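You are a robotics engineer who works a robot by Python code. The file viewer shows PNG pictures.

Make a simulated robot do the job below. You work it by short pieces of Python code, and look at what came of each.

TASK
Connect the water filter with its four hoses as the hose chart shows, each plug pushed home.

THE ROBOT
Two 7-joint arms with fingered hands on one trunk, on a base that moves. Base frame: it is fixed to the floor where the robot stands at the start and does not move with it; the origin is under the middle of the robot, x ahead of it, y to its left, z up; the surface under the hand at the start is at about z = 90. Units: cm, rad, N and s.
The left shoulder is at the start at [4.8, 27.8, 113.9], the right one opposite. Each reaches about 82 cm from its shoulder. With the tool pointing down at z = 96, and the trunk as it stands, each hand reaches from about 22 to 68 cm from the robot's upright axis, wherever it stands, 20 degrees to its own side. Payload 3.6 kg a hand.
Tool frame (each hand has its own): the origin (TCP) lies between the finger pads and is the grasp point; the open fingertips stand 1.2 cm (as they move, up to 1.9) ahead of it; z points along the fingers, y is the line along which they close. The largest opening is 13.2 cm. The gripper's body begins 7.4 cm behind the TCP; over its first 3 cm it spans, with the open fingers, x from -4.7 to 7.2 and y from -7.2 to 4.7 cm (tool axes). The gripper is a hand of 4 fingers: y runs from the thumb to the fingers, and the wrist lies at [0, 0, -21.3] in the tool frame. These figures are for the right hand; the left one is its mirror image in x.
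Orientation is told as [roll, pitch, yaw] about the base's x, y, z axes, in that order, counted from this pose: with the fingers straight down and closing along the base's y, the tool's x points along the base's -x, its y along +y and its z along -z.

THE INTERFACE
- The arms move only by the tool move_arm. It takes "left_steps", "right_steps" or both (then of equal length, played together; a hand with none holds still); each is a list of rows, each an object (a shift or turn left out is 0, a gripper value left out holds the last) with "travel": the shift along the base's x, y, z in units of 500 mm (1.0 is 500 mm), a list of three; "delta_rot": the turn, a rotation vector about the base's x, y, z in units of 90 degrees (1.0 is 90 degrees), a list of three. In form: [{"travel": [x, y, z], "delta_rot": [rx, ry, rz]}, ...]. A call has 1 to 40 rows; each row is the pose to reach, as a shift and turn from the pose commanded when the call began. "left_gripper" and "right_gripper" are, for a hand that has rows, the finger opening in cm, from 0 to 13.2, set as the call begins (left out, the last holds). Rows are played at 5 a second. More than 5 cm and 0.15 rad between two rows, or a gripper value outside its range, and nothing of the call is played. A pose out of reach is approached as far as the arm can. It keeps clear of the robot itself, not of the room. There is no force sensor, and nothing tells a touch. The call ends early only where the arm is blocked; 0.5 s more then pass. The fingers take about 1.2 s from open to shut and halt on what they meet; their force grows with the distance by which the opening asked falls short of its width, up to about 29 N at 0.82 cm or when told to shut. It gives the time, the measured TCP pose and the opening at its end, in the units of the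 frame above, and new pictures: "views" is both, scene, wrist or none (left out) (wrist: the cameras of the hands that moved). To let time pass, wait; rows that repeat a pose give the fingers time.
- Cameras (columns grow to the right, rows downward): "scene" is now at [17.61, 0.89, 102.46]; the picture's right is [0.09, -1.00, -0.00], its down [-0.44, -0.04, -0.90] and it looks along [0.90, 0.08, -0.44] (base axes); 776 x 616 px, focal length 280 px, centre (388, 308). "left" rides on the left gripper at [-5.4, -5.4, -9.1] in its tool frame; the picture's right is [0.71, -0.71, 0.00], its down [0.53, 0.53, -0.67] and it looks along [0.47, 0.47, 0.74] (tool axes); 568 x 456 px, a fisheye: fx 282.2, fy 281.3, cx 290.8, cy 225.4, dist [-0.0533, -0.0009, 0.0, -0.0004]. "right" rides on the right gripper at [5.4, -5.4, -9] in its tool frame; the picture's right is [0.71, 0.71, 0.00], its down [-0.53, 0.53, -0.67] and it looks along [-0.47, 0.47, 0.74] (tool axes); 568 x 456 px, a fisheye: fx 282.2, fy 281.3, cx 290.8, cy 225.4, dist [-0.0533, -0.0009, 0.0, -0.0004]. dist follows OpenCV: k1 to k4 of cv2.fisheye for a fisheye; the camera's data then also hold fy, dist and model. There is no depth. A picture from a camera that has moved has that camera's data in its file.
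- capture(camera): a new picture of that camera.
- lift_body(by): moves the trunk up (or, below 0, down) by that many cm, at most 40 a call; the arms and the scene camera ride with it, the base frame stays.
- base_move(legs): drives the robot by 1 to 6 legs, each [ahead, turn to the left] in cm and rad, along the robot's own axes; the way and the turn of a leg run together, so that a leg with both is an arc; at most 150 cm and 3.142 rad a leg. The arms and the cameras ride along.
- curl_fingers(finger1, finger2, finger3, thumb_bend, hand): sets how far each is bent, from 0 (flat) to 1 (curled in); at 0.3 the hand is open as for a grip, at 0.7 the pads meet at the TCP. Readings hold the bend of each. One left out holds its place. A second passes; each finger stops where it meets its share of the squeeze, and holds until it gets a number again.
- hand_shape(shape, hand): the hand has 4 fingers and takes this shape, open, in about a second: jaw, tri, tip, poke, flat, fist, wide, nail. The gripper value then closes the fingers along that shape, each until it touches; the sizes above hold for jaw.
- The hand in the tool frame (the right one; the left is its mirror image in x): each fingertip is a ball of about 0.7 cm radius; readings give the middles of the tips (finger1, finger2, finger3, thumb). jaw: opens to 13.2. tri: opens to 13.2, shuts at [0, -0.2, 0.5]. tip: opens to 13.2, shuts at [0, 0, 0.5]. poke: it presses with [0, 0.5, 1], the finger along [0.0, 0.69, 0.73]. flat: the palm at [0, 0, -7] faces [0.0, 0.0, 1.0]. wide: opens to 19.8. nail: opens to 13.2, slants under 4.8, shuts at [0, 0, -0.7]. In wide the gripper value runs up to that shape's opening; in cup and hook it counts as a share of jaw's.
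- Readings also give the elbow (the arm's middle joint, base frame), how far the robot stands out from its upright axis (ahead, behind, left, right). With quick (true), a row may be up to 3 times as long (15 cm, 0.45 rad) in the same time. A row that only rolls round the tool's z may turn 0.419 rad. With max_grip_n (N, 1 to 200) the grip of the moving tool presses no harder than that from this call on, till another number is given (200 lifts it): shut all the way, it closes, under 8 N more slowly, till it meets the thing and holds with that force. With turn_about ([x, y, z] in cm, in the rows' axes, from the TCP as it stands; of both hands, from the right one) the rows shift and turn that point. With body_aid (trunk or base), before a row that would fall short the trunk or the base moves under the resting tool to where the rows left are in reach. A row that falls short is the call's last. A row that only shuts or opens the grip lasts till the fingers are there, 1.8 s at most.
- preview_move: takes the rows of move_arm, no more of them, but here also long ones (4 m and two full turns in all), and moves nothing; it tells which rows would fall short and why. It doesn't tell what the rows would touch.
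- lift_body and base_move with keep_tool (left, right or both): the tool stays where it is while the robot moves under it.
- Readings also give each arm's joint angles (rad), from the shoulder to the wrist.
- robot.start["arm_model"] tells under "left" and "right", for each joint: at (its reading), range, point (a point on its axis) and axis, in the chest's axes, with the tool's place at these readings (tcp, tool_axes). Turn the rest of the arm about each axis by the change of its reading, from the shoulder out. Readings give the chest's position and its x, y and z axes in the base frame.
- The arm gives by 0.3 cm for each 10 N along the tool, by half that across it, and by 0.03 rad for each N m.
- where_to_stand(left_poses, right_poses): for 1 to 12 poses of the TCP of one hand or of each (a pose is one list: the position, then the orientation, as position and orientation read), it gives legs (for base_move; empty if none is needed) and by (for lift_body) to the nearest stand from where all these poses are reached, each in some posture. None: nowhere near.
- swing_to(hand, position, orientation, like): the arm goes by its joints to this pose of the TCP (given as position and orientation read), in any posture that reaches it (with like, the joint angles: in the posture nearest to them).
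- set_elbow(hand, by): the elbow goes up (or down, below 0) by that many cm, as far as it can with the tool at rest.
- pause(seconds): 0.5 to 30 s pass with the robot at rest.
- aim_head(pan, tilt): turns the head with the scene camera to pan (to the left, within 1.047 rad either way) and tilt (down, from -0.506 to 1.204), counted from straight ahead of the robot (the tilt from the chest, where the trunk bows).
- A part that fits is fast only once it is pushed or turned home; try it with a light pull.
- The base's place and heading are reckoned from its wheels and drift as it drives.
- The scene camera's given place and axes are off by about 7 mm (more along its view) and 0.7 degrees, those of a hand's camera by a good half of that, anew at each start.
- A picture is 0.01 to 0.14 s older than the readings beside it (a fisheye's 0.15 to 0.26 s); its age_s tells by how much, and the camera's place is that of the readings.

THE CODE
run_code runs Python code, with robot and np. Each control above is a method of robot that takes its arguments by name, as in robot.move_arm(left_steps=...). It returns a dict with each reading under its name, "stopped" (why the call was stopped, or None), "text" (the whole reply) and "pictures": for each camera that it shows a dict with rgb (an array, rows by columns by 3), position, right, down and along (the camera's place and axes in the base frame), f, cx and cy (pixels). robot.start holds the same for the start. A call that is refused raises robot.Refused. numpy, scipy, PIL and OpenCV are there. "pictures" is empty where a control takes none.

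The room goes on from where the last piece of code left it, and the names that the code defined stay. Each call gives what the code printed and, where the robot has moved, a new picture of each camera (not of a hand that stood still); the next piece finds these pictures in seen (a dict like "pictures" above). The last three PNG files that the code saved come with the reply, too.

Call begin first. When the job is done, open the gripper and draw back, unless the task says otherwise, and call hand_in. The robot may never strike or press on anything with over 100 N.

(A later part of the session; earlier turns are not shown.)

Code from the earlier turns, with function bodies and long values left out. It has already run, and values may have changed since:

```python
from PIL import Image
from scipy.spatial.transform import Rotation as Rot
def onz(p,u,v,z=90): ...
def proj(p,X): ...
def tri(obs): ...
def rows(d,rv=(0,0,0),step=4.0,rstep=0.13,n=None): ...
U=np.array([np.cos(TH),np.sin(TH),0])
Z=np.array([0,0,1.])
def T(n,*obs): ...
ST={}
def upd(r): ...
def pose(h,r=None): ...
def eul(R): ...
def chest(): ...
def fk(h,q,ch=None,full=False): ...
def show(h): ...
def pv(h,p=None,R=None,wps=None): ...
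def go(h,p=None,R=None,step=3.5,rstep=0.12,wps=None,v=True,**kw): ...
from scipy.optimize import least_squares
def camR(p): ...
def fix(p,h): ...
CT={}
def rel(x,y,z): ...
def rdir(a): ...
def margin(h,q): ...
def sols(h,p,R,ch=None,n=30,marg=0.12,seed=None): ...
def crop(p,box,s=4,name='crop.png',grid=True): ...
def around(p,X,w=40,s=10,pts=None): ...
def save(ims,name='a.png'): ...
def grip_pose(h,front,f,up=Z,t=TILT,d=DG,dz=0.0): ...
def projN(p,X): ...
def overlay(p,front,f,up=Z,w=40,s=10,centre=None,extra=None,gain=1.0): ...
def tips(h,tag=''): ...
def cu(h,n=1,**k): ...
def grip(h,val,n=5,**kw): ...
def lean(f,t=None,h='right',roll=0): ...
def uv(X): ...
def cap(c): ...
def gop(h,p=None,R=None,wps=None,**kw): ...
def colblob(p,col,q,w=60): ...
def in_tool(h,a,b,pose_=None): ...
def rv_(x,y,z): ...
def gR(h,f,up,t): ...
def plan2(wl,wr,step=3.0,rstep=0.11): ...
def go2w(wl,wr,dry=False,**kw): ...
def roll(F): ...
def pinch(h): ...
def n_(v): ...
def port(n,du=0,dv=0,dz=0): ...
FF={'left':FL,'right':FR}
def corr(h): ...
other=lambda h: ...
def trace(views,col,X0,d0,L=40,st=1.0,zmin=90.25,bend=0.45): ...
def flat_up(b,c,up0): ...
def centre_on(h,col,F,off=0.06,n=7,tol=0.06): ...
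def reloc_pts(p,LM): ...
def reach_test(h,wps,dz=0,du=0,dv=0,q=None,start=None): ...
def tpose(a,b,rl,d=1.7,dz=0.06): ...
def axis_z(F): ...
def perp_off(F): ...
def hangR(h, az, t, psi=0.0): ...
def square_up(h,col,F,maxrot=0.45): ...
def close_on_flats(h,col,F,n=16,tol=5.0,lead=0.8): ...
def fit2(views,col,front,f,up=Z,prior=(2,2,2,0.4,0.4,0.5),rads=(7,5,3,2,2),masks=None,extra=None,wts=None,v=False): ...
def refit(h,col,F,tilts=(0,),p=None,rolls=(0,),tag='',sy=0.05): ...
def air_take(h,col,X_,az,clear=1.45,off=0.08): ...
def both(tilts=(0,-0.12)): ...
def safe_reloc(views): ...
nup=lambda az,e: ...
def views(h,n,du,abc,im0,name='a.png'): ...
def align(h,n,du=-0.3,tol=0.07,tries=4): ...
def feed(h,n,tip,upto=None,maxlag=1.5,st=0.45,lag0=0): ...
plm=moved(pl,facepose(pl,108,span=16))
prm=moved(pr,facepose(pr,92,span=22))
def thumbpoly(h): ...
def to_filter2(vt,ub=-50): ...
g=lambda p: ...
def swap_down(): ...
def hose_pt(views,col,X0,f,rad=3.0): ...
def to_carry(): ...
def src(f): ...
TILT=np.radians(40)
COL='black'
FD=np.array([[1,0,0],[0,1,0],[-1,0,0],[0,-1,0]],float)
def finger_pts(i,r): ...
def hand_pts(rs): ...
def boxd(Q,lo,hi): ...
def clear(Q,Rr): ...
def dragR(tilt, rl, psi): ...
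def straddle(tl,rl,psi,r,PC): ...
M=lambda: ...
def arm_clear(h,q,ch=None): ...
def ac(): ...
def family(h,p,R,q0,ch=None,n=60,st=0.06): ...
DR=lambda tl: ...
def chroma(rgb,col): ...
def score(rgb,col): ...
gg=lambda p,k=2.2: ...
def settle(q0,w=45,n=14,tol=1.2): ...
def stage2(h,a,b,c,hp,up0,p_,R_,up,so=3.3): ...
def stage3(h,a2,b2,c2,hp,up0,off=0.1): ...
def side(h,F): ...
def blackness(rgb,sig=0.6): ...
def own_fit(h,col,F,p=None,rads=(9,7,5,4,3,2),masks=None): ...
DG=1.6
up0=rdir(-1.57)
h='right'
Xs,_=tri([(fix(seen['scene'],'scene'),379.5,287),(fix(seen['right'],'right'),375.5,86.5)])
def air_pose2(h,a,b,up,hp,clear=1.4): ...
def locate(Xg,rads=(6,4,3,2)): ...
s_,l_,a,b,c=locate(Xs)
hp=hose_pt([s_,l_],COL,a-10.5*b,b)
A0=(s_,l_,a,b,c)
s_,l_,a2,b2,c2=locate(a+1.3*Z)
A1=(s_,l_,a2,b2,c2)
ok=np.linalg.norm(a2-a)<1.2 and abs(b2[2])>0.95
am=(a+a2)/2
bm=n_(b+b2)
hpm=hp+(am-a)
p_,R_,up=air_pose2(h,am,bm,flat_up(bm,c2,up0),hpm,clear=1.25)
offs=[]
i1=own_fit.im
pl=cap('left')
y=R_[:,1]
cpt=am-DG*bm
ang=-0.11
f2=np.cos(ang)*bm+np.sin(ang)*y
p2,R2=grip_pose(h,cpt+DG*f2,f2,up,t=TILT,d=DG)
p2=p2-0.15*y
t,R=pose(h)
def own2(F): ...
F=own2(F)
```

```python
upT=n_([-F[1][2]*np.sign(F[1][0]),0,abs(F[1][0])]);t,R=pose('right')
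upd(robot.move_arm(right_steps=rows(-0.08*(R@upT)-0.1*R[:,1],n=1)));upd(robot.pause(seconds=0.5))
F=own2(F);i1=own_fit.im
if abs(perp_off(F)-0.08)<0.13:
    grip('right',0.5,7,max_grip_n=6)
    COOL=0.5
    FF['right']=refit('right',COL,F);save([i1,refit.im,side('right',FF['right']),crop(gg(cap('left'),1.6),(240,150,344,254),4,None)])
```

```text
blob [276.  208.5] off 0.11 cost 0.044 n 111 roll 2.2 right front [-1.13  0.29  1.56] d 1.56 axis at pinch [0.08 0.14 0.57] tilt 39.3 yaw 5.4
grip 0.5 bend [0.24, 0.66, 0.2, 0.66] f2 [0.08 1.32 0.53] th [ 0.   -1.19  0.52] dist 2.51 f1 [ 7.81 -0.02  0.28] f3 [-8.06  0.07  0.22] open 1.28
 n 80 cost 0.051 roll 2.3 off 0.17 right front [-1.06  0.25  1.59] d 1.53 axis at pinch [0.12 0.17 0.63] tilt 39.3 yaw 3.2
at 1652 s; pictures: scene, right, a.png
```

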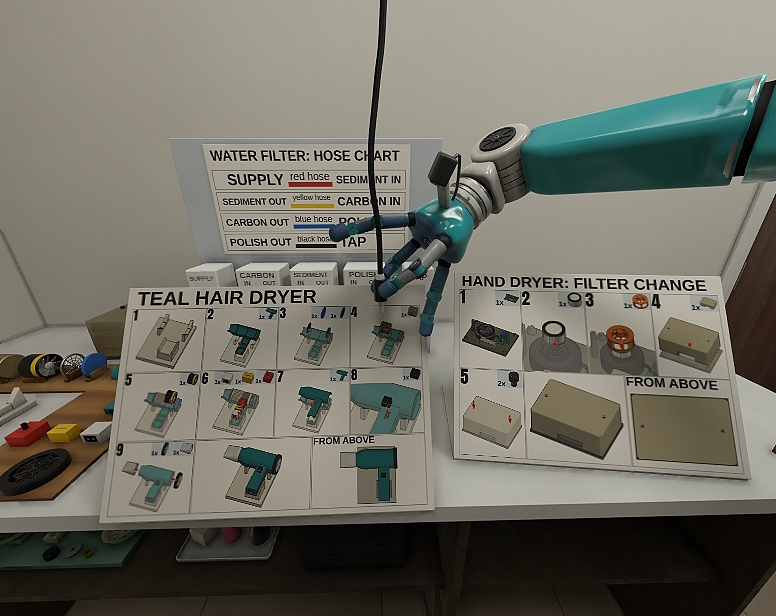

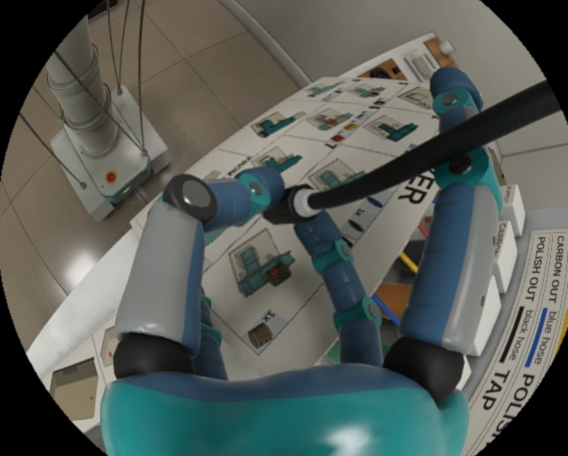

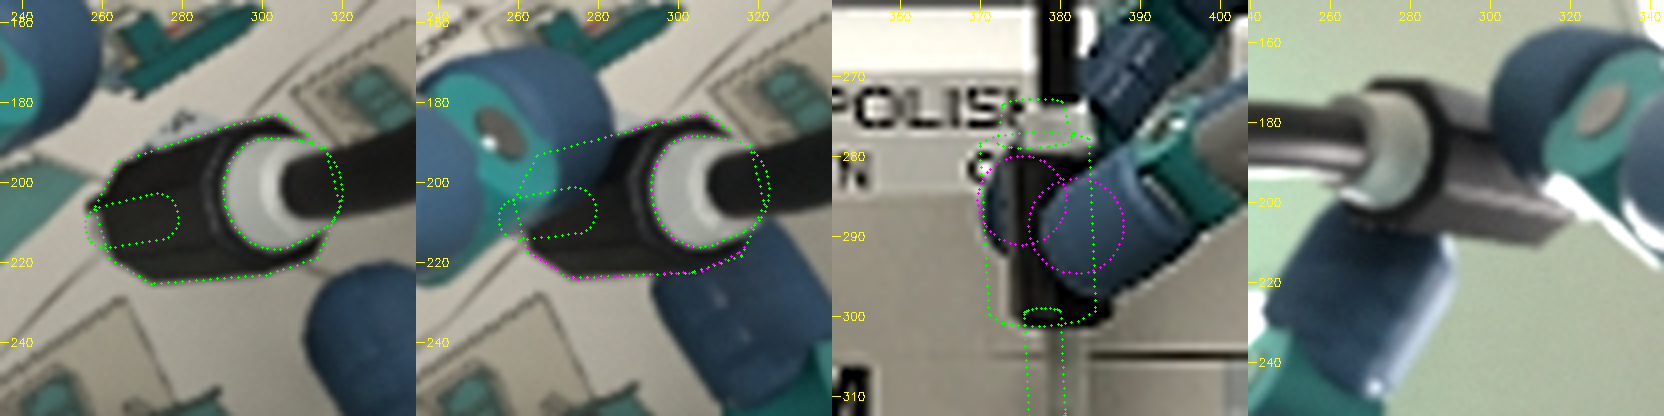

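```python
from scipy.optimize import minimize
NS=18;LH=37.0
def rod(A,ta,B,tb,ell=14.,T0=None):
    # A,B: hose ends; ta: tangent leaving A; tb: tangent arriving at B. EI=1
    ds=LH/NS;w=1/ell**3;wz=w*ds*ds*(NS-np.arange(NS)-0.5)
    if T0 is None:
        s=(np.arange(NS)+.5)[:,None]/NS;T0=ta*(1-s)**2+tb*s**2+2*s*(1-s)*(n_(B-A)*1.2+np.array([0,0,-1.0])*(1-2*s))
    T0=T0/np.linalg.norm(T0,axis=1)[:,None];lam=np.zeros(3);x=T0.ravel();k=0.02
    def E(x):
        X=x.reshape(-1,3);n=np.linalg.norm(X,axis=1)[:,None];T=X/n;D=np.diff(np.vstack([ta,T,tb]),axis=0);c=np.r_[2,np.ones(NS-1),2][:,None]/ds
        r=A+ds*T.sum(0)-B;e=0.5*(c*D*D).sum()+wz@T[:,2]+lam@r+0.5*k*r@r
        G=(c*D)[:-1]-(c*D)[1:]+ds*(lam+k*r);G[:,2]+=wz;G=(G-T*(G*T).sum(1)[:,None])/n
        return e,G.ravel()
    for it in range(6):
        x=minimize(E,x,jac=True,method='L-BFGS-B',options=dict(maxiter=300,gtol=1e-7,ftol=1e-13)).x;T=x.reshape(-1,3);T=T/np.linalg.norm(T,axis=1)[:,None];x=T.ravel();lam=lam+k*(A+ds*T.sum(0)-B)
    P=np.vstack([A,A+ds*np.cumsum(T,0)]);Ma=np.cross(ta,T[0])*2/ds;Mb=np.cross(tb,T[-1])*2/ds
    Fb=lam;Fa=-lam-np.array([0,0,w*LH]);return P,T,Ma,Mb,Fa,Fb
for ell in(11,14,18):
    P=rod(np.array([30.85,112.65,110]),np.array([-1.,0,0]),np.array([30.85,96.79,110]),np.array([1.,0,0]),ell)[0];print(ell,P[NS//2])
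s_=seen['right'];print('pinch span',np.linalg.norm(pinch('left')-pinch('right')))
print(uv(pinch('left')),uv(pinch('right')),ST['clock'])
try: print([uv(x).round(1).tolist() for x in trace([plm,prm],'yellow',port('carIN',-3.1),-U,L=37)[::6]])
except Exception as e: print(e)
```

```text
11 [ 17.96 104.72 103.97]
14 [ 16.88 104.72 106.72]
18 [ 16.56 104.72 108.41]
pinch span 40.02920302419867
[  5.71  85.69 158.22] [  8.33  85.66 118.28] 1652.1
[[30.9, 112.6, 110.0], [25.0, 113.1, 109.7], [20.0, 110.3, 108.1], [16.9, 105.5, 106.7], [18.4, 99.9, 106.0], [23.5, 97.8, 107.8], [29.1, 98.0, 109.7]]
at 1652 s; pictures: none, as the robot has not moved
```

```python
TL={'left':np.radians(36),'right':np.radians(39)}
def plugof(h,p,R):
    t=TL[h];b=R@np.array([np.cos(t)*(1 if h=='left' else -1),0,np.sin(t)]);c=p+R@[0,0.1,0.55];return c,b
def loads(wl,wr,T0=None,ell=13.5):
    cl,bl=plugof('left',*wl);cr,br=plugof('right',*wr)
    P,T,Ma,Mb,Fa,Fb=rod(cl-1.6*bl,-bl,cr-1.6*br,br,ell,T0)
    Ml=Ma+np.cross(-1.6*bl,Fa);Mr=Mb+np.cross(-1.6*br,Fb);out=[]
    for h,R,M_,F_,b in(('left',wl[1],Ml,Fa,bl),('right',wr[1],Mr,Fb,br)):
        y=R[:,1];sg=-1 if h=='left' else 1;o=np.cross(sg*y,b);out.append((sg*M_@y,M_@o,F_@o))
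    return np.array(out),T,P,np.linalg.norm(cl-cr)
def rate(WL,WR,T0=None):
    for wl,wr in zip(WL,WR):
        o,T0,P,sp=loads(wl,wr,T0);print('span %.1f  L tilt %.3f yaw %.3f out %.4f | R tilt %.3f yaw %.3f out %.4f  zmin %.0f xmin %.0f'%(sp,*o[0],*o[1],P[:,2].min(),((P-rel(0,0,0))@rdir(0)).min()))
    return T0
T_=np.radians(39)
wl=[pose('left'),(rel(51,5,156),gR('left',rv_(0.15,0.0,0.97),rv_(-1,0.2,0.2),T_)),(rel(51,8,153),gR('left',rv_(0.35,0.1,0.9),rv_(-1,0,0.4),T_)),(rel(51,10,149),gR('left',rv_(0.5,0.2,0.85),Z,T_)),(rel(51,11,146),gR('left',rv_(0.55,0.2,0.8),Z,T_))]
wr=[(pose('right')[0]+0.8*Z,pose('right')[1]),(rel(49,-3,120),gR('right',rv_(0.05,-0.2,-1),rv_(0,-1,0.2),T_)),(rel(48,-6,122),gR('right',rv_(0.35,-0.45,-0.8),rv_(0.1,-0.85,0.5),T_)),(rel(49,-9,126),gR('right',rv_(0.65,-0.6,-0.3),rv_(0.1,-0.4,0.9),T_)),(rel(52,-11,130),gR('right',rv_(0.9,-0.35,0.15),Z,T_))]
print('old to_carry');rate(wl,wr)
show('left'); show('right')
```

```text
old to_carry
span 39.2  L tilt -0.016 yaw 0.014 out 0.0014 | R tilt -0.001 yaw 0.037 out -0.0001  zmin 121 xmin 49
span 37.5  L tilt 0.038 yaw 0.066 out -0.0014 | R tilt -0.084 yaw -0.039 out 0.0005  zmin 121 xmin 47
span 34.7  L tilt 0.042 yaw 0.069 out -0.0020 | R tilt -0.089 yaw -0.060 out 0.0054  zmin 123 xmin 43
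span 30.4  L tilt -0.000 yaw 0.075 out 0.0015 | R tilt -0.090 yaw -0.017 out 0.0115  zmin 126 xmin 41
span 27.6  L tilt -0.005 yaw 0.023 out 0.0020 | R tilt -0.049 yaw 0.053 out 0.0103  zmin 128 xmin 42
left uvz [  5.42  85.97 157.83] rpy [-2.94  0.71 -0.23] q [ 2.32  0.61 -2.15  2.   -0.38 -1.74  0.83] elb [-15.45 113.68 161.24] stop None
right uvz [  8.42  85.24 118.64] rpy [-0.22  0.87 -1.43] q [ 1.35  0.44 -1.16  0.92  2.26 -1.34  0.32] elb [ -9.09  54.2  133.86] stop None
at 1652 s; pictures: none, as the robot has not moved
```

```python
def gP(h,c,f,up):
    R=gR(h,f,up,TL[h]);return np.array(c)-R@[0,0.1,0.55],R
def hP(h,c,az,dt,psi=0.0):
    R=hangR(h,az,TL[h]+dt,psi);return np.array(c)-R@[0,0.1,0.55],R
def design(lo,keys,upper,T0=None,mt=(0.005,0.005)):
    # lo: hand that turns; keys: (x,y,z0,f,up) ; upper: (x,y,z,az,psi)
    hi=other(lo);W_={'left':[],'right':[]}
    for (x,y,z0,f,up),(xu,yu,zu,az,psi) in zip(keys,upper):
        def mk(v): return {lo:gP(lo,rel(x,y,v[0]),rv_(*f),rv_(*up)),hi:hP(hi,rel(xu,yu,zu),az,v[1]/20,psi)}
        def res(v):
            w=mk(v);o=loads(w['left'],w['right'],T0)[0];return np.r_[(o[:,0]-mt)*100,(v[0]-z0)*0.12,v[1]*0.05]
        v=least_squares(res,[z0,0.],diff_step=None,x_scale=1,max_nfev=12,jac=lambda v:np.array([(res(v+d)-res(v-d))/0.3 for d in np.eye(2)*0.15]).T).x
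        w=mk(v);o,T0,P,sp=loads(w['left'],w['right'],T0)
        print('z %.1f dt %.2f span %.1f L'%(v[0],v[1]/20,sp),o[0].round(3),'R',o[1].round(3),'zmin %.0f xmin %.0f'%(P[:,2].min(),((P-rel(0,0,0))@rdir(0)).min()))
        for h in w: W_[h].append(w[h])
    return W_['left'],W_['right'],T0
np.set_printoptions(precision=3)
keysA=[(51,-3,120,(0.12,-0.22,-0.95),(-0.1,-1,0.2)),(51,-6,124,(0.35,-0.45,-0.8),(0.1,-0.85,0.5)),(51,-10,131,(0.6,-0.65,-0.35),(0.1,-0.4,0.9)),(51,-12,140,(0.72,-0.62,0.2),(0,0,1)),(50,-12,149,(0.55,-0.4,0.72),(0,0,1)),(49,-11,155,(0.22,-0.1,0.97),(-1,-0.1,0.2))]
upA=[(48.5,2,158,-0.5,0.1),(48,4,158,-0.45,0.05),(48,6,157,-0.4,0),(48,8,156,-0.3,0),(48,10,156,-0.2,0),(49,11,155,-0.1,0)]
WLA,WRA,TA=design('right',keysA,upA)
for h,w in(('left',WLA),('right',WRA)): reach_test(h,w)
```

```text
z 118.2 dt 0.09 span 40.2 L [ 0.005 -0.043 -0.001] R [ 0.005  0.015 -0.   ] zmin 120 xmin 49
z 120.1 dt 0.03 span 39.3 L [ 0.005 -0.03  -0.001] R [0.005 0.033 0.002] zmin 121 xmin 48
z 124.9 dt -0.14 span 36.0 L [ 0.005 -0.021 -0.001] R [0.005 0.045 0.006] zmin 126 xmin 45
z 133.1 dt -0.25 span 30.5 L [ 0.005 -0.018 -0.001] R [0.004 0.058 0.008] zmin 132 xmin 43
z 143.3 dt -0.17 span 25.5 L [ 0.005 -0.021 -0.001] R [0.004 0.066 0.007] zmin 136 xmin 44
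z 134.6 dt -0.03 span 30.0 L [ 0.003 -0.126 -0.   ] R [-0.     0.344  0.001] zmin 130 xmin 47
dz 0 du 0 dv 0 [(0.0, 0.28), (0.0, 0.34), (0.001, 0.25), (0.0, 0.2), (0.0, 0.19), (0.001, 0.19)] [ 2.375  0.776 -2.184  2.25  -0.052 -1.821  0.835] elbow [-17.585 118.22  162.627]
dz 0 du 0 dv 0 [(0.0, 0.63), (0.001, 0.88), (0.0, 0.63), (0.0, 0.34), (0.0, 0.13), (0.1, 0.06)] [ 2.343  0.044 -2.506  2.133  0.594 -1.947  1.657] elbow [-16.995  72.637 155.647]
at 1652 s; pictures: none, as the robot has not moved
```

```python
keysA=[(51,-3,118.6,(0.12,-0.22,-0.95),(-0.1,-1,0.2)),(51,-6,120,(0.35,-0.45,-0.8),(0.1,-0.85,0.5)),(51,-10,125,(0.6,-0.65,-0.35),(0.1,-0.4,0.9)),(51,-12,133,(0.75,-0.58,0.2),(0,0,1)),(50,-12,144,(0.62,-0.3,0.72),(0,0,1))]
upA=[(48.5,2,158,-0.5,0.1),(48,4,158,-0.45,0.05),(48,6,157,-0.4,0),(48,8,157,-0.3,0),(49,10,157,-0.2,0)]
WLA,WRA,TA=design('right',keysA,upA)
midL=[hP('left',rel(50,11,156),-0.2,-0.1),hP('left',rel(50,11,155),-0.1,-0.15),gP('left',rel(50,11,151),rv_(0.38,0.0,0.92),Z)]
midR=[gP('right',rel(50,-11,151),rv_(0.38,0.0,0.92),Z),hP('right',rel(50,-11,155),0.1,-0.15),hP('right',rel(50,-11,156),0.2,-0.1)]
TM=rate(midL,midR,TA)
mir=lambda k:(k[0],-k[1],k[2],(k[3][0],-k[3][1],k[3][2]),(k[4][0],-k[4][1],k[4][2]))
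keysB=[mir(k) for k in keysA[::-1]]+[(51,1,118.6,(0.02,0.03,-1),(0,1,0))];upB=[(x,-y,z,-az,psi) for x,y,z,az,psi in upA[::-1]]+[(48.5,-1,158,0.5,0.0)]
WLB,WRB,TB=design('left',keysB,upB,TM)
for h,w in(('left',WLA+midL+WLB),('right',WRA+midR+WRB)): reach_test(h,w)
go2w(WLA[:4],WRA[:4],dry=True)
```

```text
z 118.2 dt 0.09 span 40.2 L [ 0.005 -0.043 -0.001] R [ 0.005  0.015 -0.   ] zmin 120 xmin 49
z 120.1 dt 0.03 span 39.3 L [ 0.005 -0.03  -0.001] R [0.005 0.033 0.002] zmin 121 xmin 48
z 124.9 dt -0.14 span 36.0 L [ 0.005 -0.021 -0.001] R [0.005 0.045 0.006] zmin 125 xmin 45
z 134.3 dt -0.25 span 30.4 L [ 0.005 -0.022 -0.001] R [0.005 0.064 0.008] zmin 133 xmin 43
z 144.1 dt -0.20 span 25.5 L [ 0.005 -0.035 -0.001] R [0.005 0.095 0.005] zmin 138 xmin 44
span 22.6  L tilt -0.000 yaw -0.060 out -0.0003 | R tilt -0.034 yaw 0.099 out 0.0034  zmin 140 xmin 47
span 22.0  L tilt -0.016 yaw -0.071 out 0.0011 | R tilt -0.016 yaw 0.071 out 0.0011  zmin 141 xmin 48
span 22.6  L tilt -0.034 yaw -0.099 out 0.0034 | R tilt -0.000 yaw 0.060 out -0.0003  zmin 140 xmin 47
z 144.1 dt -0.20 span 25.5 L [ 0.005 -0.095  0.005] R [ 0.005  0.035 -0.001] zmin 138 xmin 44
z 134.3 dt -0.25 span 30.4 L [ 0.005 -0.064  0.008] R [ 0.005  0.022 -0.001] zmin 133 xmin 43
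z 124.9 dt -0.14 span 36.0 L [ 0.005 -0.045  0.006] R [ 0.005  0.021 -0.001] zmin 125 xmin 45
z 120.1 dt 0.03 span 39.4 L [ 0.005 -0.033  0.002] R [ 0.005  0.03  -0.001] zmin 121 xmin 48
z 118.1 dt 0.09 span 40.3 L [ 0.005 -0.015 -0.   ] R [ 0.005  0.043 -0.001] zmin 120 xmin 49
z 118.0 dt 0.08 span 40.2 L [-0.005  0.004  0.   ] R [ 0.002 -0.    -0.   ] zmin 120 xmin 49
dz 0 du 0 dv 0 [(0.0, 0.28), (0.0, 0.34), (0.001, 0.25), (0.0, 0.21), (0.0, 0.21), (0.0, 0.23), (0.0, 0.26), (0.001, 0.24), (0.0, 0.23), (0.0, 0.25), (0.0, 0.39), (0.0, 0.69), (0.001, 0.86), (0.001, 0.78)] [ 1.248  0.741 -1.208  1.483  2.081 -0.799  0.67 ] elbow [ -9.901 125.62  133.538]
dz 0 du 0 dv 0 [(0.0, 0.63), (0.001, 0.88), (0.0, 0.63), (0.0, 0.36), (0.0, 0.22), (0.0, 0.24), (0.001, 0.26), (0.0, 0.29), (0.0, 0.25), (0.0, 0.23), (0.0, 0.23), (0.0, 0.29), (0.0, 0.3), (0.0, 0.3)] [ 2.361  0.613 -2.156  2.025 -0.315 -1.692  1.067] elbow [-17.811  56.958 162.007]
22 every row is in reach
left fingertips at the last pose, as now bent (base frame): [[66.8, 55.2, 148.9], [64.2, 55.7, 157.1], [61.9, 58.9, 164.8], [65.6, 57.6, 157.1]]
right fingertips at the last pose, as now bent (base frame): [[57.8, 41.1, 128.3], [61.6, 37.5, 134.2], [63.1, 32.6, 140.7], [59.5, 36.1, 134.2]]
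at 1652 s; pictures: scene
```

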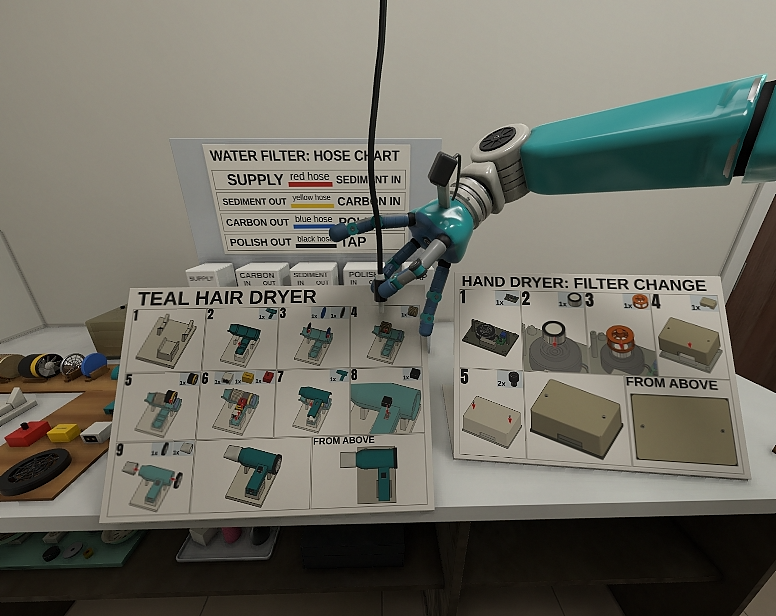

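```python
WRA[0]=(WRA[0][0]+1.1*Z,WRA[0][1]);WRA[1]=(WRA[1][0]+0.7*Z,WRA[1][1])
grip('right',0.5,2,max_grip_n=12)
go2w(WLA[:4],WRA[:4],step=3.0,rstep=0.11)
COOL=0.7
FF['right']=refit('right',COL,FF['right']);ir=refit.im
save([ir,crop(gg(cap('left'),1.6),(240,150,344,254),4,None)],'b.png')
assert -0.05<perp_off(FF['right'])<0.32
go2w(WLA[4:]+midL[:2],WRA[4:]+midR[:2],step=3.0,rstep=0.11)
FF['right']=refit('right',COL,FF['right']);ir=refit.im
save([ir,crop(gg(cap('left'),1.6),(240,150,344,254),4,None)])
```

```text
grip 0.5 bend [0.27, 0.67, 0.2, 0.67] f2 [0.08 1.32 0.53] th [-0.01 -1.12  0.54] dist 2.44 f1 [7.54 0.01 0.46] f3 [-8.06  0.07  0.22] open 1.22
left uvz [  4.695  93.04  156.87 ] rpy [ 3.138  1.194 -0.33 ] q [ 2.452  0.972 -2.03   2.311  0.065 -1.398  0.754] elb [-21.299 123.18  163.71 ] stop None
right uvz [  7.311  72.878 134.62 ] rpy [ 0.006 -0.886 -0.685] q [ 2.162  0.578 -1.754  1.74   1.414 -1.646  0.585] elb [-14.203  57.13  157.66 ] stop None
 n 66 cost 0.084 roll 0.1 off 0.25 right front [-1.067  0.21   1.552] d 1.49 axis at pinch [0.147 0.137 0.697] tilt 35.2 yaw 2.8
left uvz [  6.812  95.992 154.79 ] rpy [-3.133  1.1   -0.114] q [ 2.375  0.864 -2.082  2.257  0.054 -1.663  0.735] elb [-18.405 120.484 162.57 ] stop None
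right uvz [  6.096  73.756 154.78 ] rpy [-3.132 -1.035  3.21 ] q [ 2.464  0.749 -2.227  2.232  0.059 -1.724  0.894] elb [-20.894  53.69  164.36 ] stop None
 n 50 cost 0.126 roll 2.8 off 0.47 right front [-1.065  0.225  1.784] d 1.61 axis at pinch [0.268 0.162 0.887] tilt 33.9 yaw 2.2
at 1662 s; pictures: scene, right, left, b.png, a.png
```

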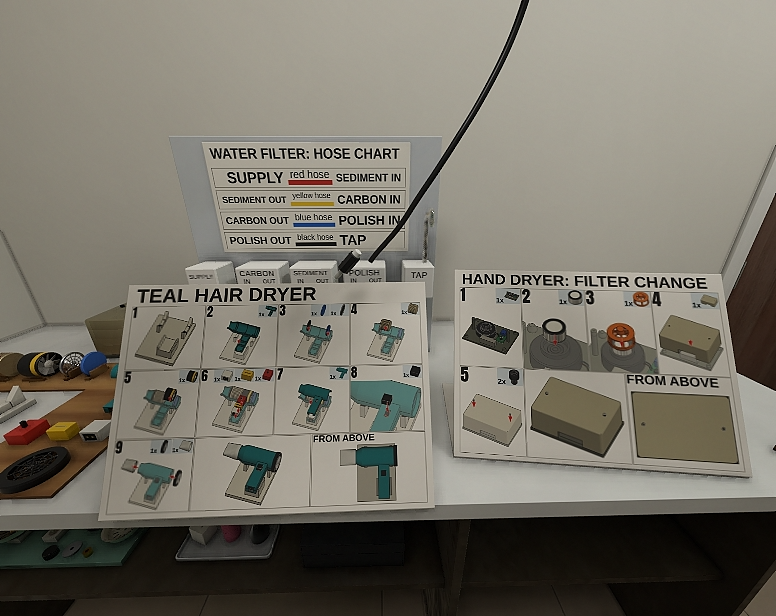

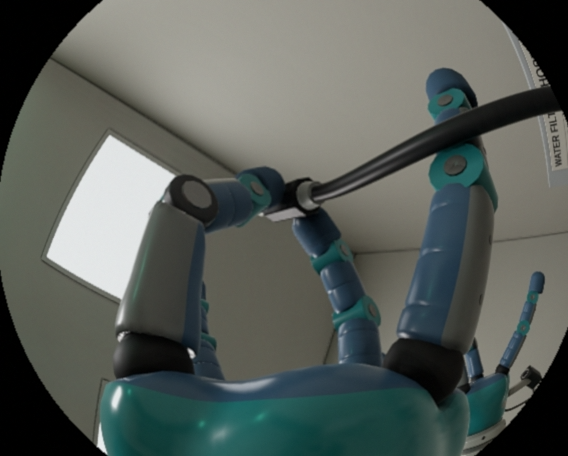

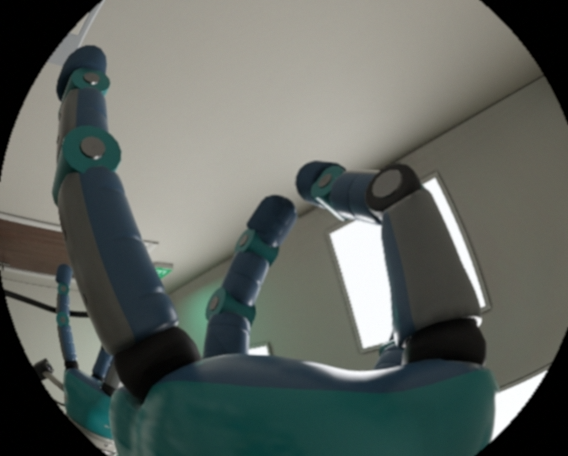

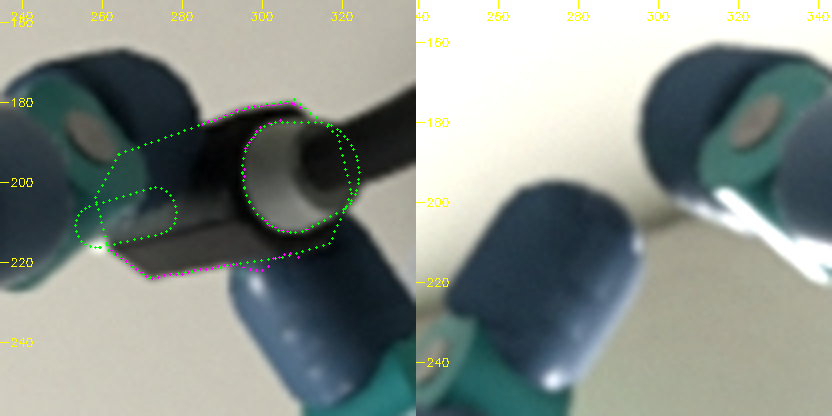

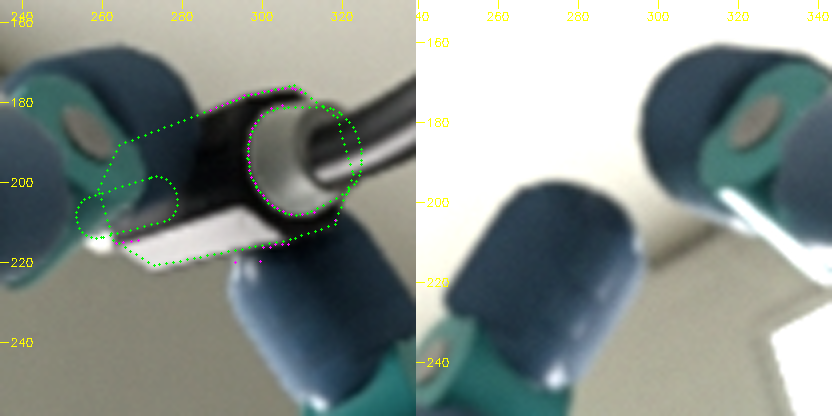

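```python
TL['right']=np.radians(36)
wl=[gP('left',rel(49,15,148),rv_(0.62,0.3,0.72),Z),gP('left',rel(48,17,138),rv_(0.75,0.58,0.2),Z)]
wr=[hP('right',rel(48,-9,157),0.3,0.12),hP('right',rel(47,-6,158),0.4,0.25)]
a_=plan2(wl,wr,step=4,rstep=0.14);upd(robot.move_arm(**a_,left_gripper=3.6,right_gripper=0.5,max_grip_n=7))
wl=[gP('left',rel(48,16,129),rv_(0.6,0.65,-0.35),rv_(0.1,0.4,0.9)),gP('left',rel(48,14,123),rv_(0.35,0.45,-0.8),rv_(0.1,0.85,0.5)),grip_pose('left',rel(48,10,117),-Z,rdir(1.57),t=TILT,d=DG)]
wr=[hP('right',rel(46.5,-4,158),0.45,0.25),hP('right',rel(46,-2,158),0.5,0.25),hP('right',rel(46,-1,158),0.5,0.25)]
go2w(wl,wr,step=4,rstep=0.14)
upd(robot.pause(seconds=0.5))
save([crop(gg(cap('right'),1.6),(240,150,344,254),4,None)]);print(ST['clock'])
```

```text
left uvz [  5.238  95.123 118.71 ] rpy [-0.011 -0.865 -1.59 ] q [ 1.311  1.03  -1.361  1.682  2.29  -0.78   0.55 ] elb [-13.368 132.422 138.11 ] stop None
right uvz [  2.928  83.863 157.43 ] rpy [ 3.134 -0.695 -2.664] q [ 2.169  0.663 -1.946  2.054 -0.511 -1.763  0.834] elb [-14.585  54.542 157.95 ] stop None
1674.0
at 1674 s; pictures: scene, right, left, a.png
```

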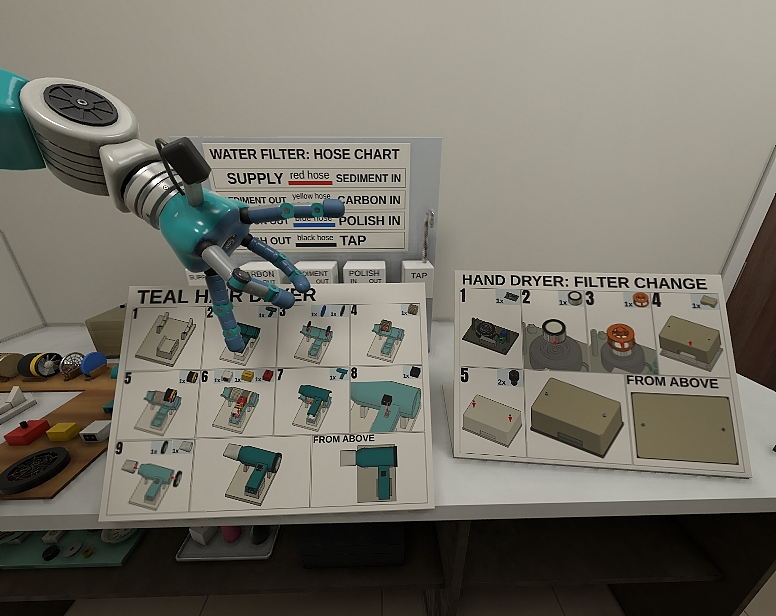

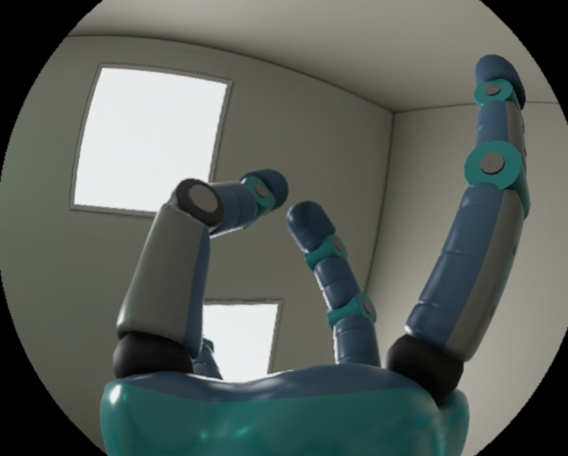

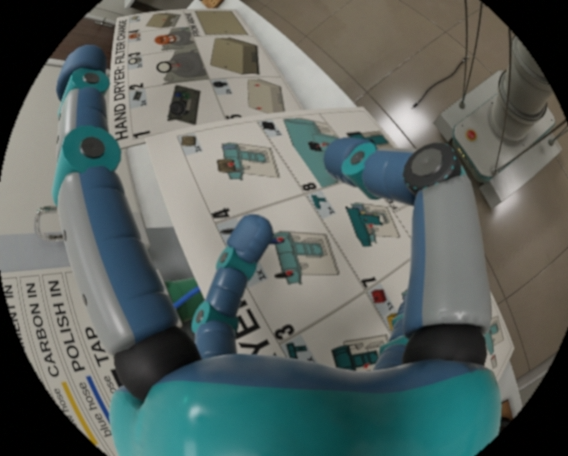

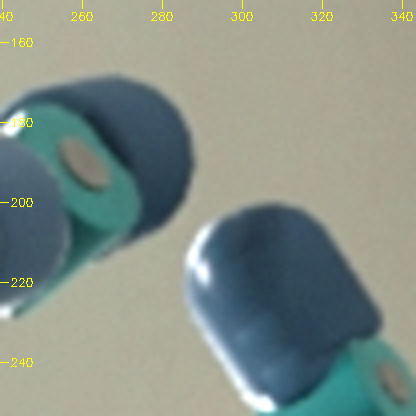

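```python
upd(robot.aim_head(pan=-0.3,tilt=1.2));upd(robot.pause(seconds=1))
s_=cap('scene');l_=cap('left')
save([crop(gg(l_,1.5),(380,20,540,180),5,None)])
for q in[(416,104),(440,80),(464,62)]: X=onz(l_,*q,0.5);print(uv(X),[(X-rel(0,0,0))@rdir(0),(X-rel(0,0,0))@rdir(1.5708)])
```

```text
[-20.205  48.095   0.5  ] [np.float64(23.683756124379325), np.float64(-37.41995718873234)]
[-39.208  46.001   0.5  ] [np.float64(4.740079791974961), np.float64(-39.99647798292458)]
[-57.799  46.188   0.5  ] [np.float64(-13.849553721834484), np.float64(-40.282507532304905)]
at 1677 s; pictures: scene, a.png
```

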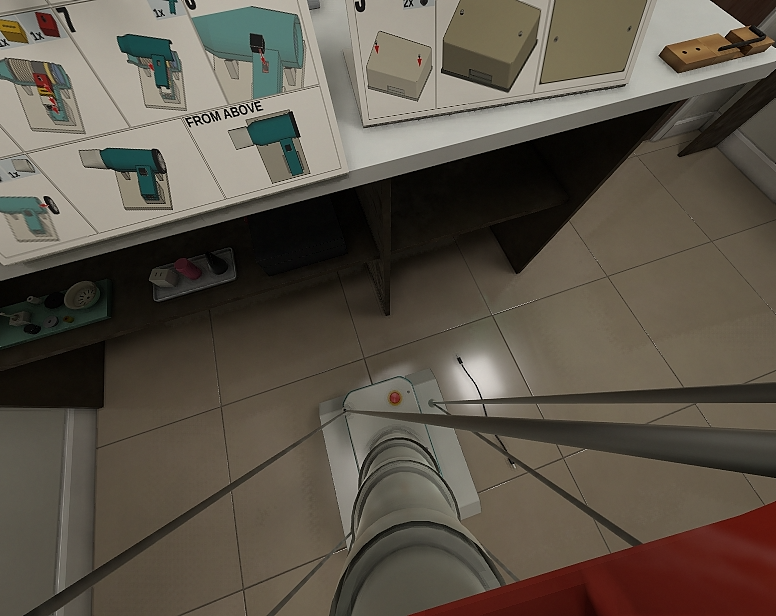

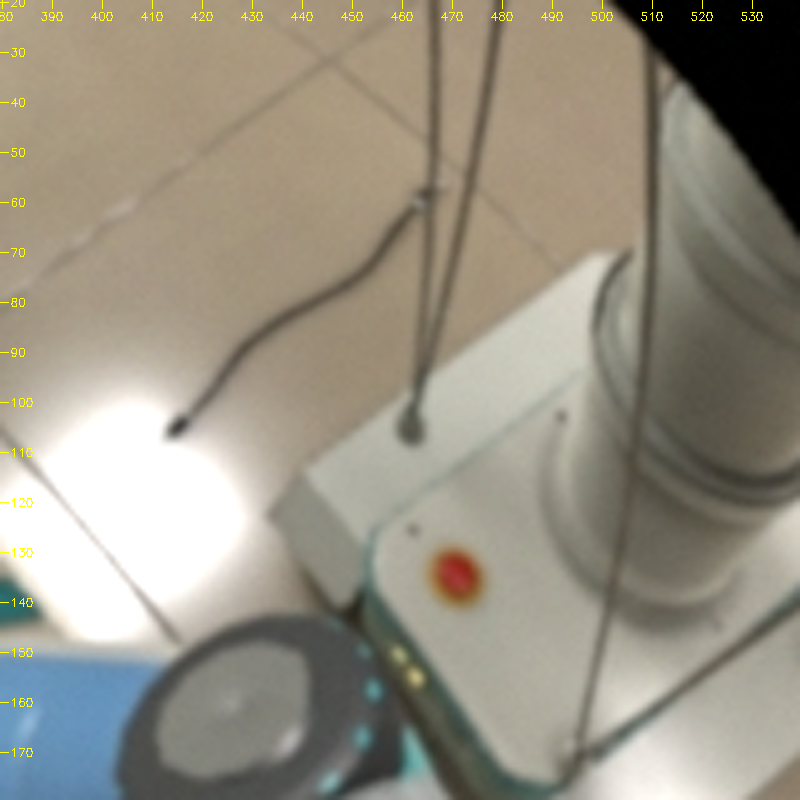

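```python
rr=lambda X:np.array([(X-rel(0,0,0))@rdir(0),(X-rel(0,0,0))@rdir(np.pi/2),X[2]])
for q in[(458.5,358),(462,365),(512.5,463)]: print(rr(onz(s_,*q,0.7)))
print(rr(T('plug',(s_,460,361),(l_,415,105))))
Xp=onz(s_,460,361,0.72);fp=n_(onz(s_,458.5,358,0.72)-onz(s_,468,377,0.72));print(rr(Xp),fp@rdir(0),fp@rdir(1.57))
p,R=tpose(Xp+1.3*fp,fp,0)
r=robot.where_to_stand(right_poses=[list(map(float,np.r_[p,eul(R)])),list(map(float,np.r_[p+8*Z,eul(R)]))]);print(r['text'] if isinstance(r,dict) and 'text' in r else r)
print(ST['trunk travel left (down, up)'],ST['chest position'])
c_,C_=chest()
for dz in(-60,-64):
    ch=(c_+dz*Z,C_);S=sols('right',p,R,ch,n=40,marg=0.1);print(dz,len(S))
    for q in sorted(S,key=lambda q:q[2])[::4]: print('  ',q.round(2),rr(fk('right',q,ch,True)[2][3]).round(0))
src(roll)
```

```text
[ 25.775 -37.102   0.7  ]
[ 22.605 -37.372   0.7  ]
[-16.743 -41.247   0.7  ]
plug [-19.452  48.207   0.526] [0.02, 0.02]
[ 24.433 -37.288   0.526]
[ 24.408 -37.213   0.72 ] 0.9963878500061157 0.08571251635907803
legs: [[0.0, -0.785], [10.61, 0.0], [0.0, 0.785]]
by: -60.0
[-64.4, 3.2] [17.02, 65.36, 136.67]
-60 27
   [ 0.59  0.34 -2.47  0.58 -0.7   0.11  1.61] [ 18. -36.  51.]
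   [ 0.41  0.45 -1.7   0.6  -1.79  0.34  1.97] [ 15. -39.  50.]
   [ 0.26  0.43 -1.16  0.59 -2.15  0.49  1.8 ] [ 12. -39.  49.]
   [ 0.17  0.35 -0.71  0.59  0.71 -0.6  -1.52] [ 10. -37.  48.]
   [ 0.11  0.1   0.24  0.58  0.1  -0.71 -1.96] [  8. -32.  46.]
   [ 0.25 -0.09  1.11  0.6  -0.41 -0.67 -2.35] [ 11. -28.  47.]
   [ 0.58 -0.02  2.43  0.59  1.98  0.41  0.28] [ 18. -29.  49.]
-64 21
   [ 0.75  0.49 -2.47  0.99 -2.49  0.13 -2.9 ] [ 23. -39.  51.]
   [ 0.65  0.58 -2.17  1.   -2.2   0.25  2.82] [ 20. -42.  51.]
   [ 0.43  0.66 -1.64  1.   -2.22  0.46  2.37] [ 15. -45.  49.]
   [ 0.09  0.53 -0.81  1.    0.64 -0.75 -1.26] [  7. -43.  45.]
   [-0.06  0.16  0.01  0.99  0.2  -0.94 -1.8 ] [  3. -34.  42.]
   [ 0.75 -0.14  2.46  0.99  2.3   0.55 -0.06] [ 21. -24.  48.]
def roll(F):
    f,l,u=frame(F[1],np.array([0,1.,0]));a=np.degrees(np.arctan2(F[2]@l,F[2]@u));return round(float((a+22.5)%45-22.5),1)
at 1677 s; pictures: scene
```

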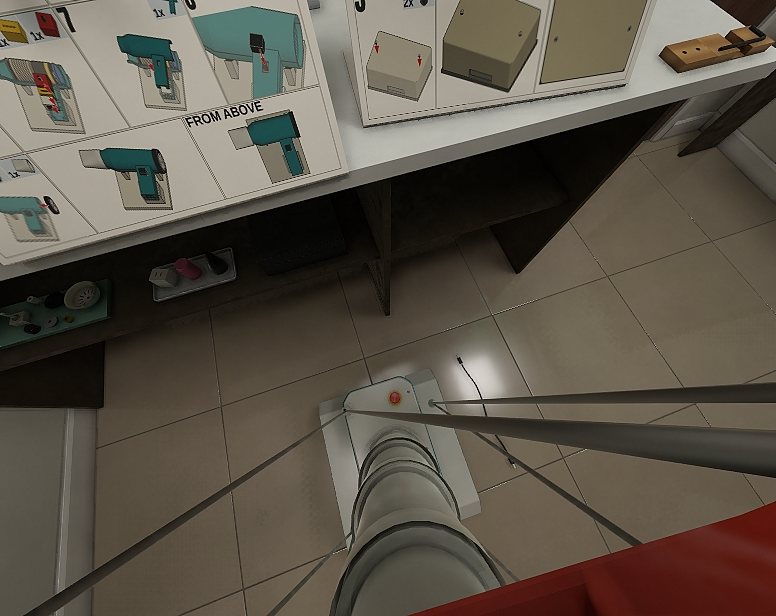

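```python
def fpts(h,i,bend_r,splay=False):
    if splay: J=[(3.55,-7.4),(6.6,-4.3),(8.5,-2.4),(9.6,-0.9)] if bend_r>8.5 else [(3.55,-7.4),(6.2,-3.9),(7.4,-1.2),(7.6,0.4)]
    else: J=[(3.55,-7.4),(4.1+(bend_r-1.27)*0.8,-3.15),(2.7+(bend_r-1.27),-0.6),(bend_r,0.55)]
    d=FD[i]*([-1,1,1] if h=='left' else 1);return np.array([d*(r0+k*(r1-r0))+[0,0,z0+k*(z1-z0)] for (r0,z0),(r1,z1) in zip(J[:-1],J[1:]) for k in np.linspace(0,1,7)])
def handm(h,r,r13):
    P={'f1':fpts(h,0,r13,1),'f2':fpts(h,1,r),'f3':fpts(h,2,r13,1),'th':fpts(h,3,r)};P={k:(x,0.78) for k,x in P.items()}
    an=np.arange(16)*np.pi/8;q=3.4-0.5*abs(np.sin(2*an));P['palm']=(np.vstack([np.c_[q*np.cos(an),q*np.sin(an),np.full(16,-8.3)],[[0,0,-8.3]]]),1.0)
    P['neck']=(np.array([[0,0,-11.],[0,0,-14],[0,0,-17]]),3.4);P['wrist']=(np.array([[0,0,-21.3]]),5.6);P['cam']=(np.array([[6.1*(-1 if h=='left' else 1),-6.1,-10.3]]),2.4);return P
def hh(wl,wr,rl=2.3,rr_=1.25,top=3):
    A,B=handm('left',rl,9.6),handm('right',rr_,7.6);out=[]
    for ka,(pa,ra) in A.items():
        for kb,(pb,rb) in B.items():
            out.append((np.linalg.norm((pa@wl[1].T+wl[0])[:,None]-(pb@wr[1].T+wr[0])[None],axis=2).min()-ra-rb,ka,kb))
    return [(round(float(d),2),a,b) for d,a,b in sorted(out)[:top]]
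def xfer(front,f,rhoL,rhoR,dR=1.25,tR=-0.15,dL=1.6,tL=TILT):
    f=n_(f);u0=n_(Z-f*f[2]);return grip_pose('left',front,f,Rot.from_rotvec(-f*rhoL).apply(u0),t=tL,d=dL),grip_pose('right',front,f,Rot.from_rotvec(f*rhoR).apply(u0),t=tR,d=dR)
f=rv_(0.85,0,0.5);X0=rel(49,4,134)
for rho in(90,112.5,135):
  for dR in(1.0,1.6):
    wl,wr=xfer(X0,f,np.radians(40),np.radians(rho-40),dR=dR)
    print(rho,dR,'open',hh(wl,wr),'shut',hh(wl,wr,rl=1.25,top=1),'back 2',hh((wl[0]-2*wl[1][:,2],wl[1]),wr,top=1),'along 3',hh((wl[0]-3*n_(f),wl[1]),wr,top=1))
wl,wr=xfer(X0,f,np.radians(40),np.radians(72.5),dR=1.1)
print(rr(wl[0]-21.3*wl[1][:,2]),rr(wr[0]-21.3*wr[1][:,2]))
for h,w in(('left',wl),('right',wr)):
    S=sols(h,*w,n=30,marg=0.1);print(h,len(S))
    for q in sorted(S,key=lambda q:-margin(h,q))[:3]: print('  ',q.round(2),rr(fk(h,q,None,True)[2][3]).round(0))
```

```text
90 1.0 open [(0.16, 'f1', 'f1'), (1.06, 'th', 'th'), (1.09, 'th', 'f2')] shut [(0.16, 'f1', 'f1')] back 2 [(1.05, 'f2', 'f2')] along 3 [(0.32, 'f2', 'f1')]
90 1.6 open [(-0.19, 'f1', 'f1'), (1.0, 'th', 'th'), (1.03, 'th', 'f2')] shut [(-0.19, 'f1', 'f1')] back 2 [(0.63, 'f2', 'f2')] along 3 [(0.67, 'f2', 'f1')]
112.5 1.0 open [(0.13, 'f1', 'f1'), (0.51, 'f2', 'f2'), (0.6, 'th', 'th')] shut [(-0.13, 'th', 'th')] back 2 [(0.54, 'f2', 'f2')] along 3 [(1.51, 'f2', 'f1')]
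112.5 1.6 open [(-0.25, 'f1', 'f1'), (0.2, 'f2', 'f2'), (0.53, 'th', 'th')] shut [(-0.25, 'f1', 'f1')] back 2 [(-0.01, 'f2', 'f2')] along 3 [(1.89, 'f2', 'f1')]
135 1.0 open [(-0.26, 'f2', 'f2'), (-0.01, 'f1', 'f1'), (0.14, 'th', 'th')] shut [(-0.52, 'th', 'th')] back 2 [(0.46, 'f2', 'f2')] along 3 [(2.28, 'f2', 'f2')]
135 1.6 open [(-0.73, 'f2', 'f2'), (-0.44, 'f1', 'f1'), (0.04, 'th', 'th')] shut [(-0.78, 'f2', 'f2')] back 2 [(-0.11, 'f2', 'f2')] along 3 [(1.71, 'f2', 'f2')]
[ 29.057  14.734 137.111] [ 47.573 -16.558 140.681]
left 7
   [ 0.5  -0.16 -0.29  2.32  0.06 -1.42 -0.97] [ 19.  21. 111.]
   [ 0.76  0.43 -0.6   2.34  0.16 -1.34 -0.27] [ 27.  36. 118.]
   [ 0.83  0.53 -0.67  2.34  0.17 -1.32 -0.14] [ 28.  38. 121.]
right 19
   [ 1.1   0.56 -0.66  1.63  1.81 -0.94 -1.07] [ 32. -38. 129.]
   [ 1.16  0.63 -0.76  1.63  1.9  -0.86 -1.1 ] [ 32. -39. 131.]
   [ 1.28  0.73 -0.96  1.64 -1.02  0.7   1.93] [ 32. -41. 135.]
at 1677 s; pictures: none, as the robot has not moved
```

```python
upd(robot.aim_head(pan=0,tilt=0.1))
f=rv_(0.87,0,0.5);X0=rel(54,2,136)
XL,XR=xfer(X0,f,np.radians(25),np.radians(65),dR=1.1)
TL.update(left=np.radians(40),right=np.radians(40))
wl=[gP('left',rel(48,14,123),rv_(0.35,0.45,-0.8),rv_(0.1,0.85,0.5)),gP('left',rel(48,16,129),rv_(0.6,0.65,-0.35),rv_(0.1,0.4,0.9)),gP('left',rel(48,16,136),rv_(0.85,0.35,0.2),Z),(XL[0]-8*XL[1][:,2]+8*rdir(1.57),XL[1])]
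wr=[hP('right',rel(48,-9,157),0.3,0.0),gP('right',rel(50,-12,148),rv_(0.62,-0.2,0.72),Z),(rel(52,-10,141),lean(rdir(0),0.5,roll=0.4)),XR]
go2w(wl,wr,step=4,rstep=0.14)
grip('right',1.3,4);cu('right',1,finger1=0,finger3=0)
print(pv('left',wps=[(XL[0]-7*XL[1][:,2],XL[1]),(XL[0]-3*XL[1][:,2],XL[1]),XL]))
```

```text
left uvz [  2.097  97.736 137.64 ] rpy [ 0.908  1.082 -2.549] q [ 0.939  0.681 -0.468  2.51   0.447 -1.691 -0.257] elb [-12.938 127.332 125.86 ] stop None
right uvz [  9.968  86.05  135.82 ] rpy [ 1.073 -0.453  0.12 ] q [ 1.405  0.737 -0.991  1.454  2.15  -0.836 -1.189] elb [-10.983  46.154 138.44 ] stop None
grip 1.3 bend [0.06, 0.66, 0.08, 0.66] f2 [0.02 1.26 0.56] th [ 0.   -1.18  0.5 ] dist 2.44 f1 [ 9.58  0.05 -0.87] f3 [-9.32 -0.03 -0.58] open 1.27
{'finger1': 0, 'finger3': 0} bend [0.04, 0.66, 0.12, 0.66] f2 [0.02 1.26 0.56] th [ 0.   -1.18  0.5 ] dist 2.44 f1 [ 9.74  0.03 -1.11] f3 [-8.91  0.01 -0.46] open 8.46
every row is in reach
left fingertips at the last pose, as now bent (base frame): [[62.1, 49.0, 127.0], [66.1, 47.5, 136.0], [70.5, 51.4, 144.1], [68.6, 51.2, 134.3]]
at 1687 s; pictures: scene, right, left
```

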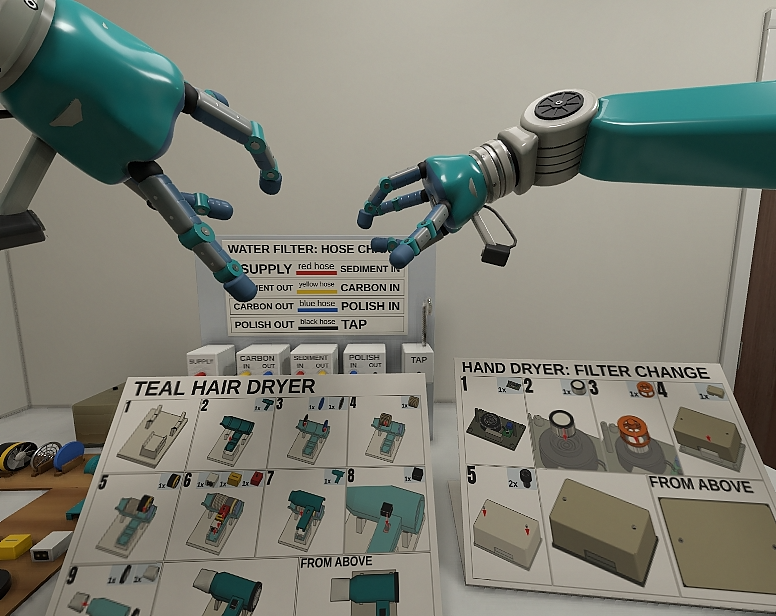

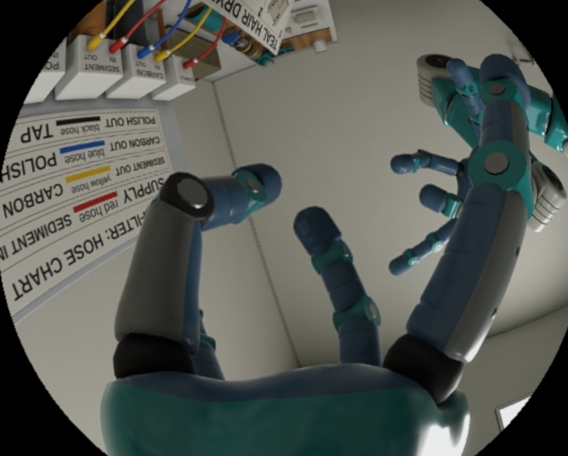

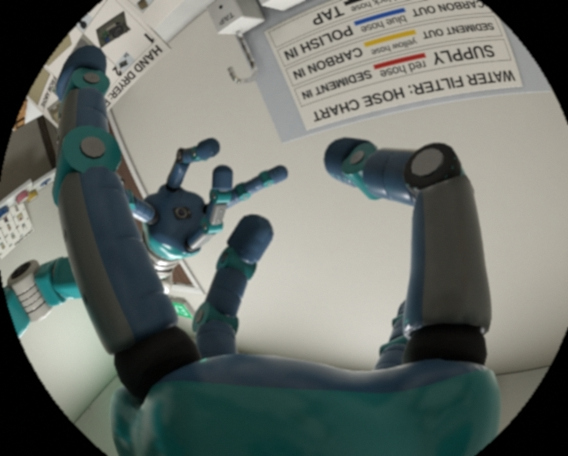

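```python
def handm(h,r,r13):
    P={'f1':fpts(h,0,9.6,1),'f2':fpts(h,1,r),'f3':fpts(h,2,9.6,1),'th':fpts(h,3,r)};P={k:(x,0.78) for k,x in P.items()}
    an=np.arange(16)*np.pi/8;q=3.4-0.5*abs(np.sin(2*an));P['palm']=(np.vstack([np.c_[q*np.cos(an),q*np.sin(an),np.full(16,-8.3)],[[0,0,-8.3]]]),1.0)
    P['neck']=(np.array([[0,0,-11.],[0,0,-14],[0,0,-17]]),3.4);P['wrist']=(np.array([[0,0,-21.3]]),5.6);P['cam']=(np.array([[6.1*(-1 if h=='left' else 1),-6.1,-10.3]]),2.4);return P
grip('left',2.8,3)
for k in(7,5,4,3,2,1,0): print(k,hh((XL[0]-k*XL[1][:,2],XL[1]),XR,rl=2.05,top=2))
gop('left',wps=[(XL[0]-6*XL[1][:,2]+2*rdir(1.57),XL[1]),(XL[0]-3*XL[1][:,2],XL[1])],step=2.5);upd(robot.pause(seconds=0.5));i1=cap('left')['rgb']
go('left',*XL,step=1.0);upd(robot.pause(seconds=0.5));show('right');tips('left');tips('right')
s_=cap('scene');save([i1,cap('left')['rgb'],cap('right')['rgb']]);Image.fromarray(around(s_,X0,80,5)).save('b.png')
```

```text
grip 2.8 bend [0.08, 0.62, 0.09, 0.62] f2 [0.1  1.97 0.48] th [ 0.03 -2.04  0.51] dist 4.01 f1 [-9.41 -0.06 -0.62] f3 [ 9.25 -0.01 -0.62] open 2.71
7 [(3.32, 'f1', 'f1'), (4.11, 'f2', 'f2')]
5 [(2.39, 'f1', 'f1'), (2.47, 'f2', 'f2')]
4 [(1.75, 'f2', 'f2'), (1.98, 'f1', 'f1')]
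3 [(1.2, 'f2', 'f2'), (1.61, 'f1', 'f1')]
2 [(0.84, 'f2', 'f2'), (1.11, 'th', 'f2')]
1 [(0.74, 'f2', 'f2'), (0.78, 'th', 'f2')]
0 [(0.82, 'th', 'th'), (0.86, 'th', 'f2')]
left uvz [  6.679  87.789 136.21 ] rpy [ 0.921  1.093 -2.534] q [ 1.084  0.45  -0.721  2.211  0.209 -1.614 -0.213] elb [ -9.609 119.221 126.62 ] stop None
left uvz [  9.388  87.205 135.35 ] rpy [ 0.916  1.095 -2.535] q [ 1.08   0.442 -0.733  2.112  0.195 -1.522 -0.227] elb [ -9.744 118.932 126.64 ] stop None
right uvz [ 10.006  86.062 135.82 ] rpy [ 1.073 -0.454  0.122] q [ 1.407  0.737 -0.991  1.456  2.149 -0.836 -1.187] elb [-10.884  45.955 138.51 ] stop None
 bend [0.08, 0.62, 0.09, 0.62] f2 [0.1  1.97 0.48] th [ 0.03 -2.04  0.51] dist 4.01 f1 [-9.41 -0.06 -0.62] f3 [ 9.25 -0.01 -0.62] open 2.72
 bend [0.04, 0.66, 0.04, 0.66] f2 [0.02 1.26 0.56] th [ 0.   -1.18  0.5 ] dist 2.44 f1 [ 9.74  0.03 -1.11] f3 [-9.86 -0.02 -1.05] open 8.46
at 1693 s; pictures: scene, left, a.png, b.png
```

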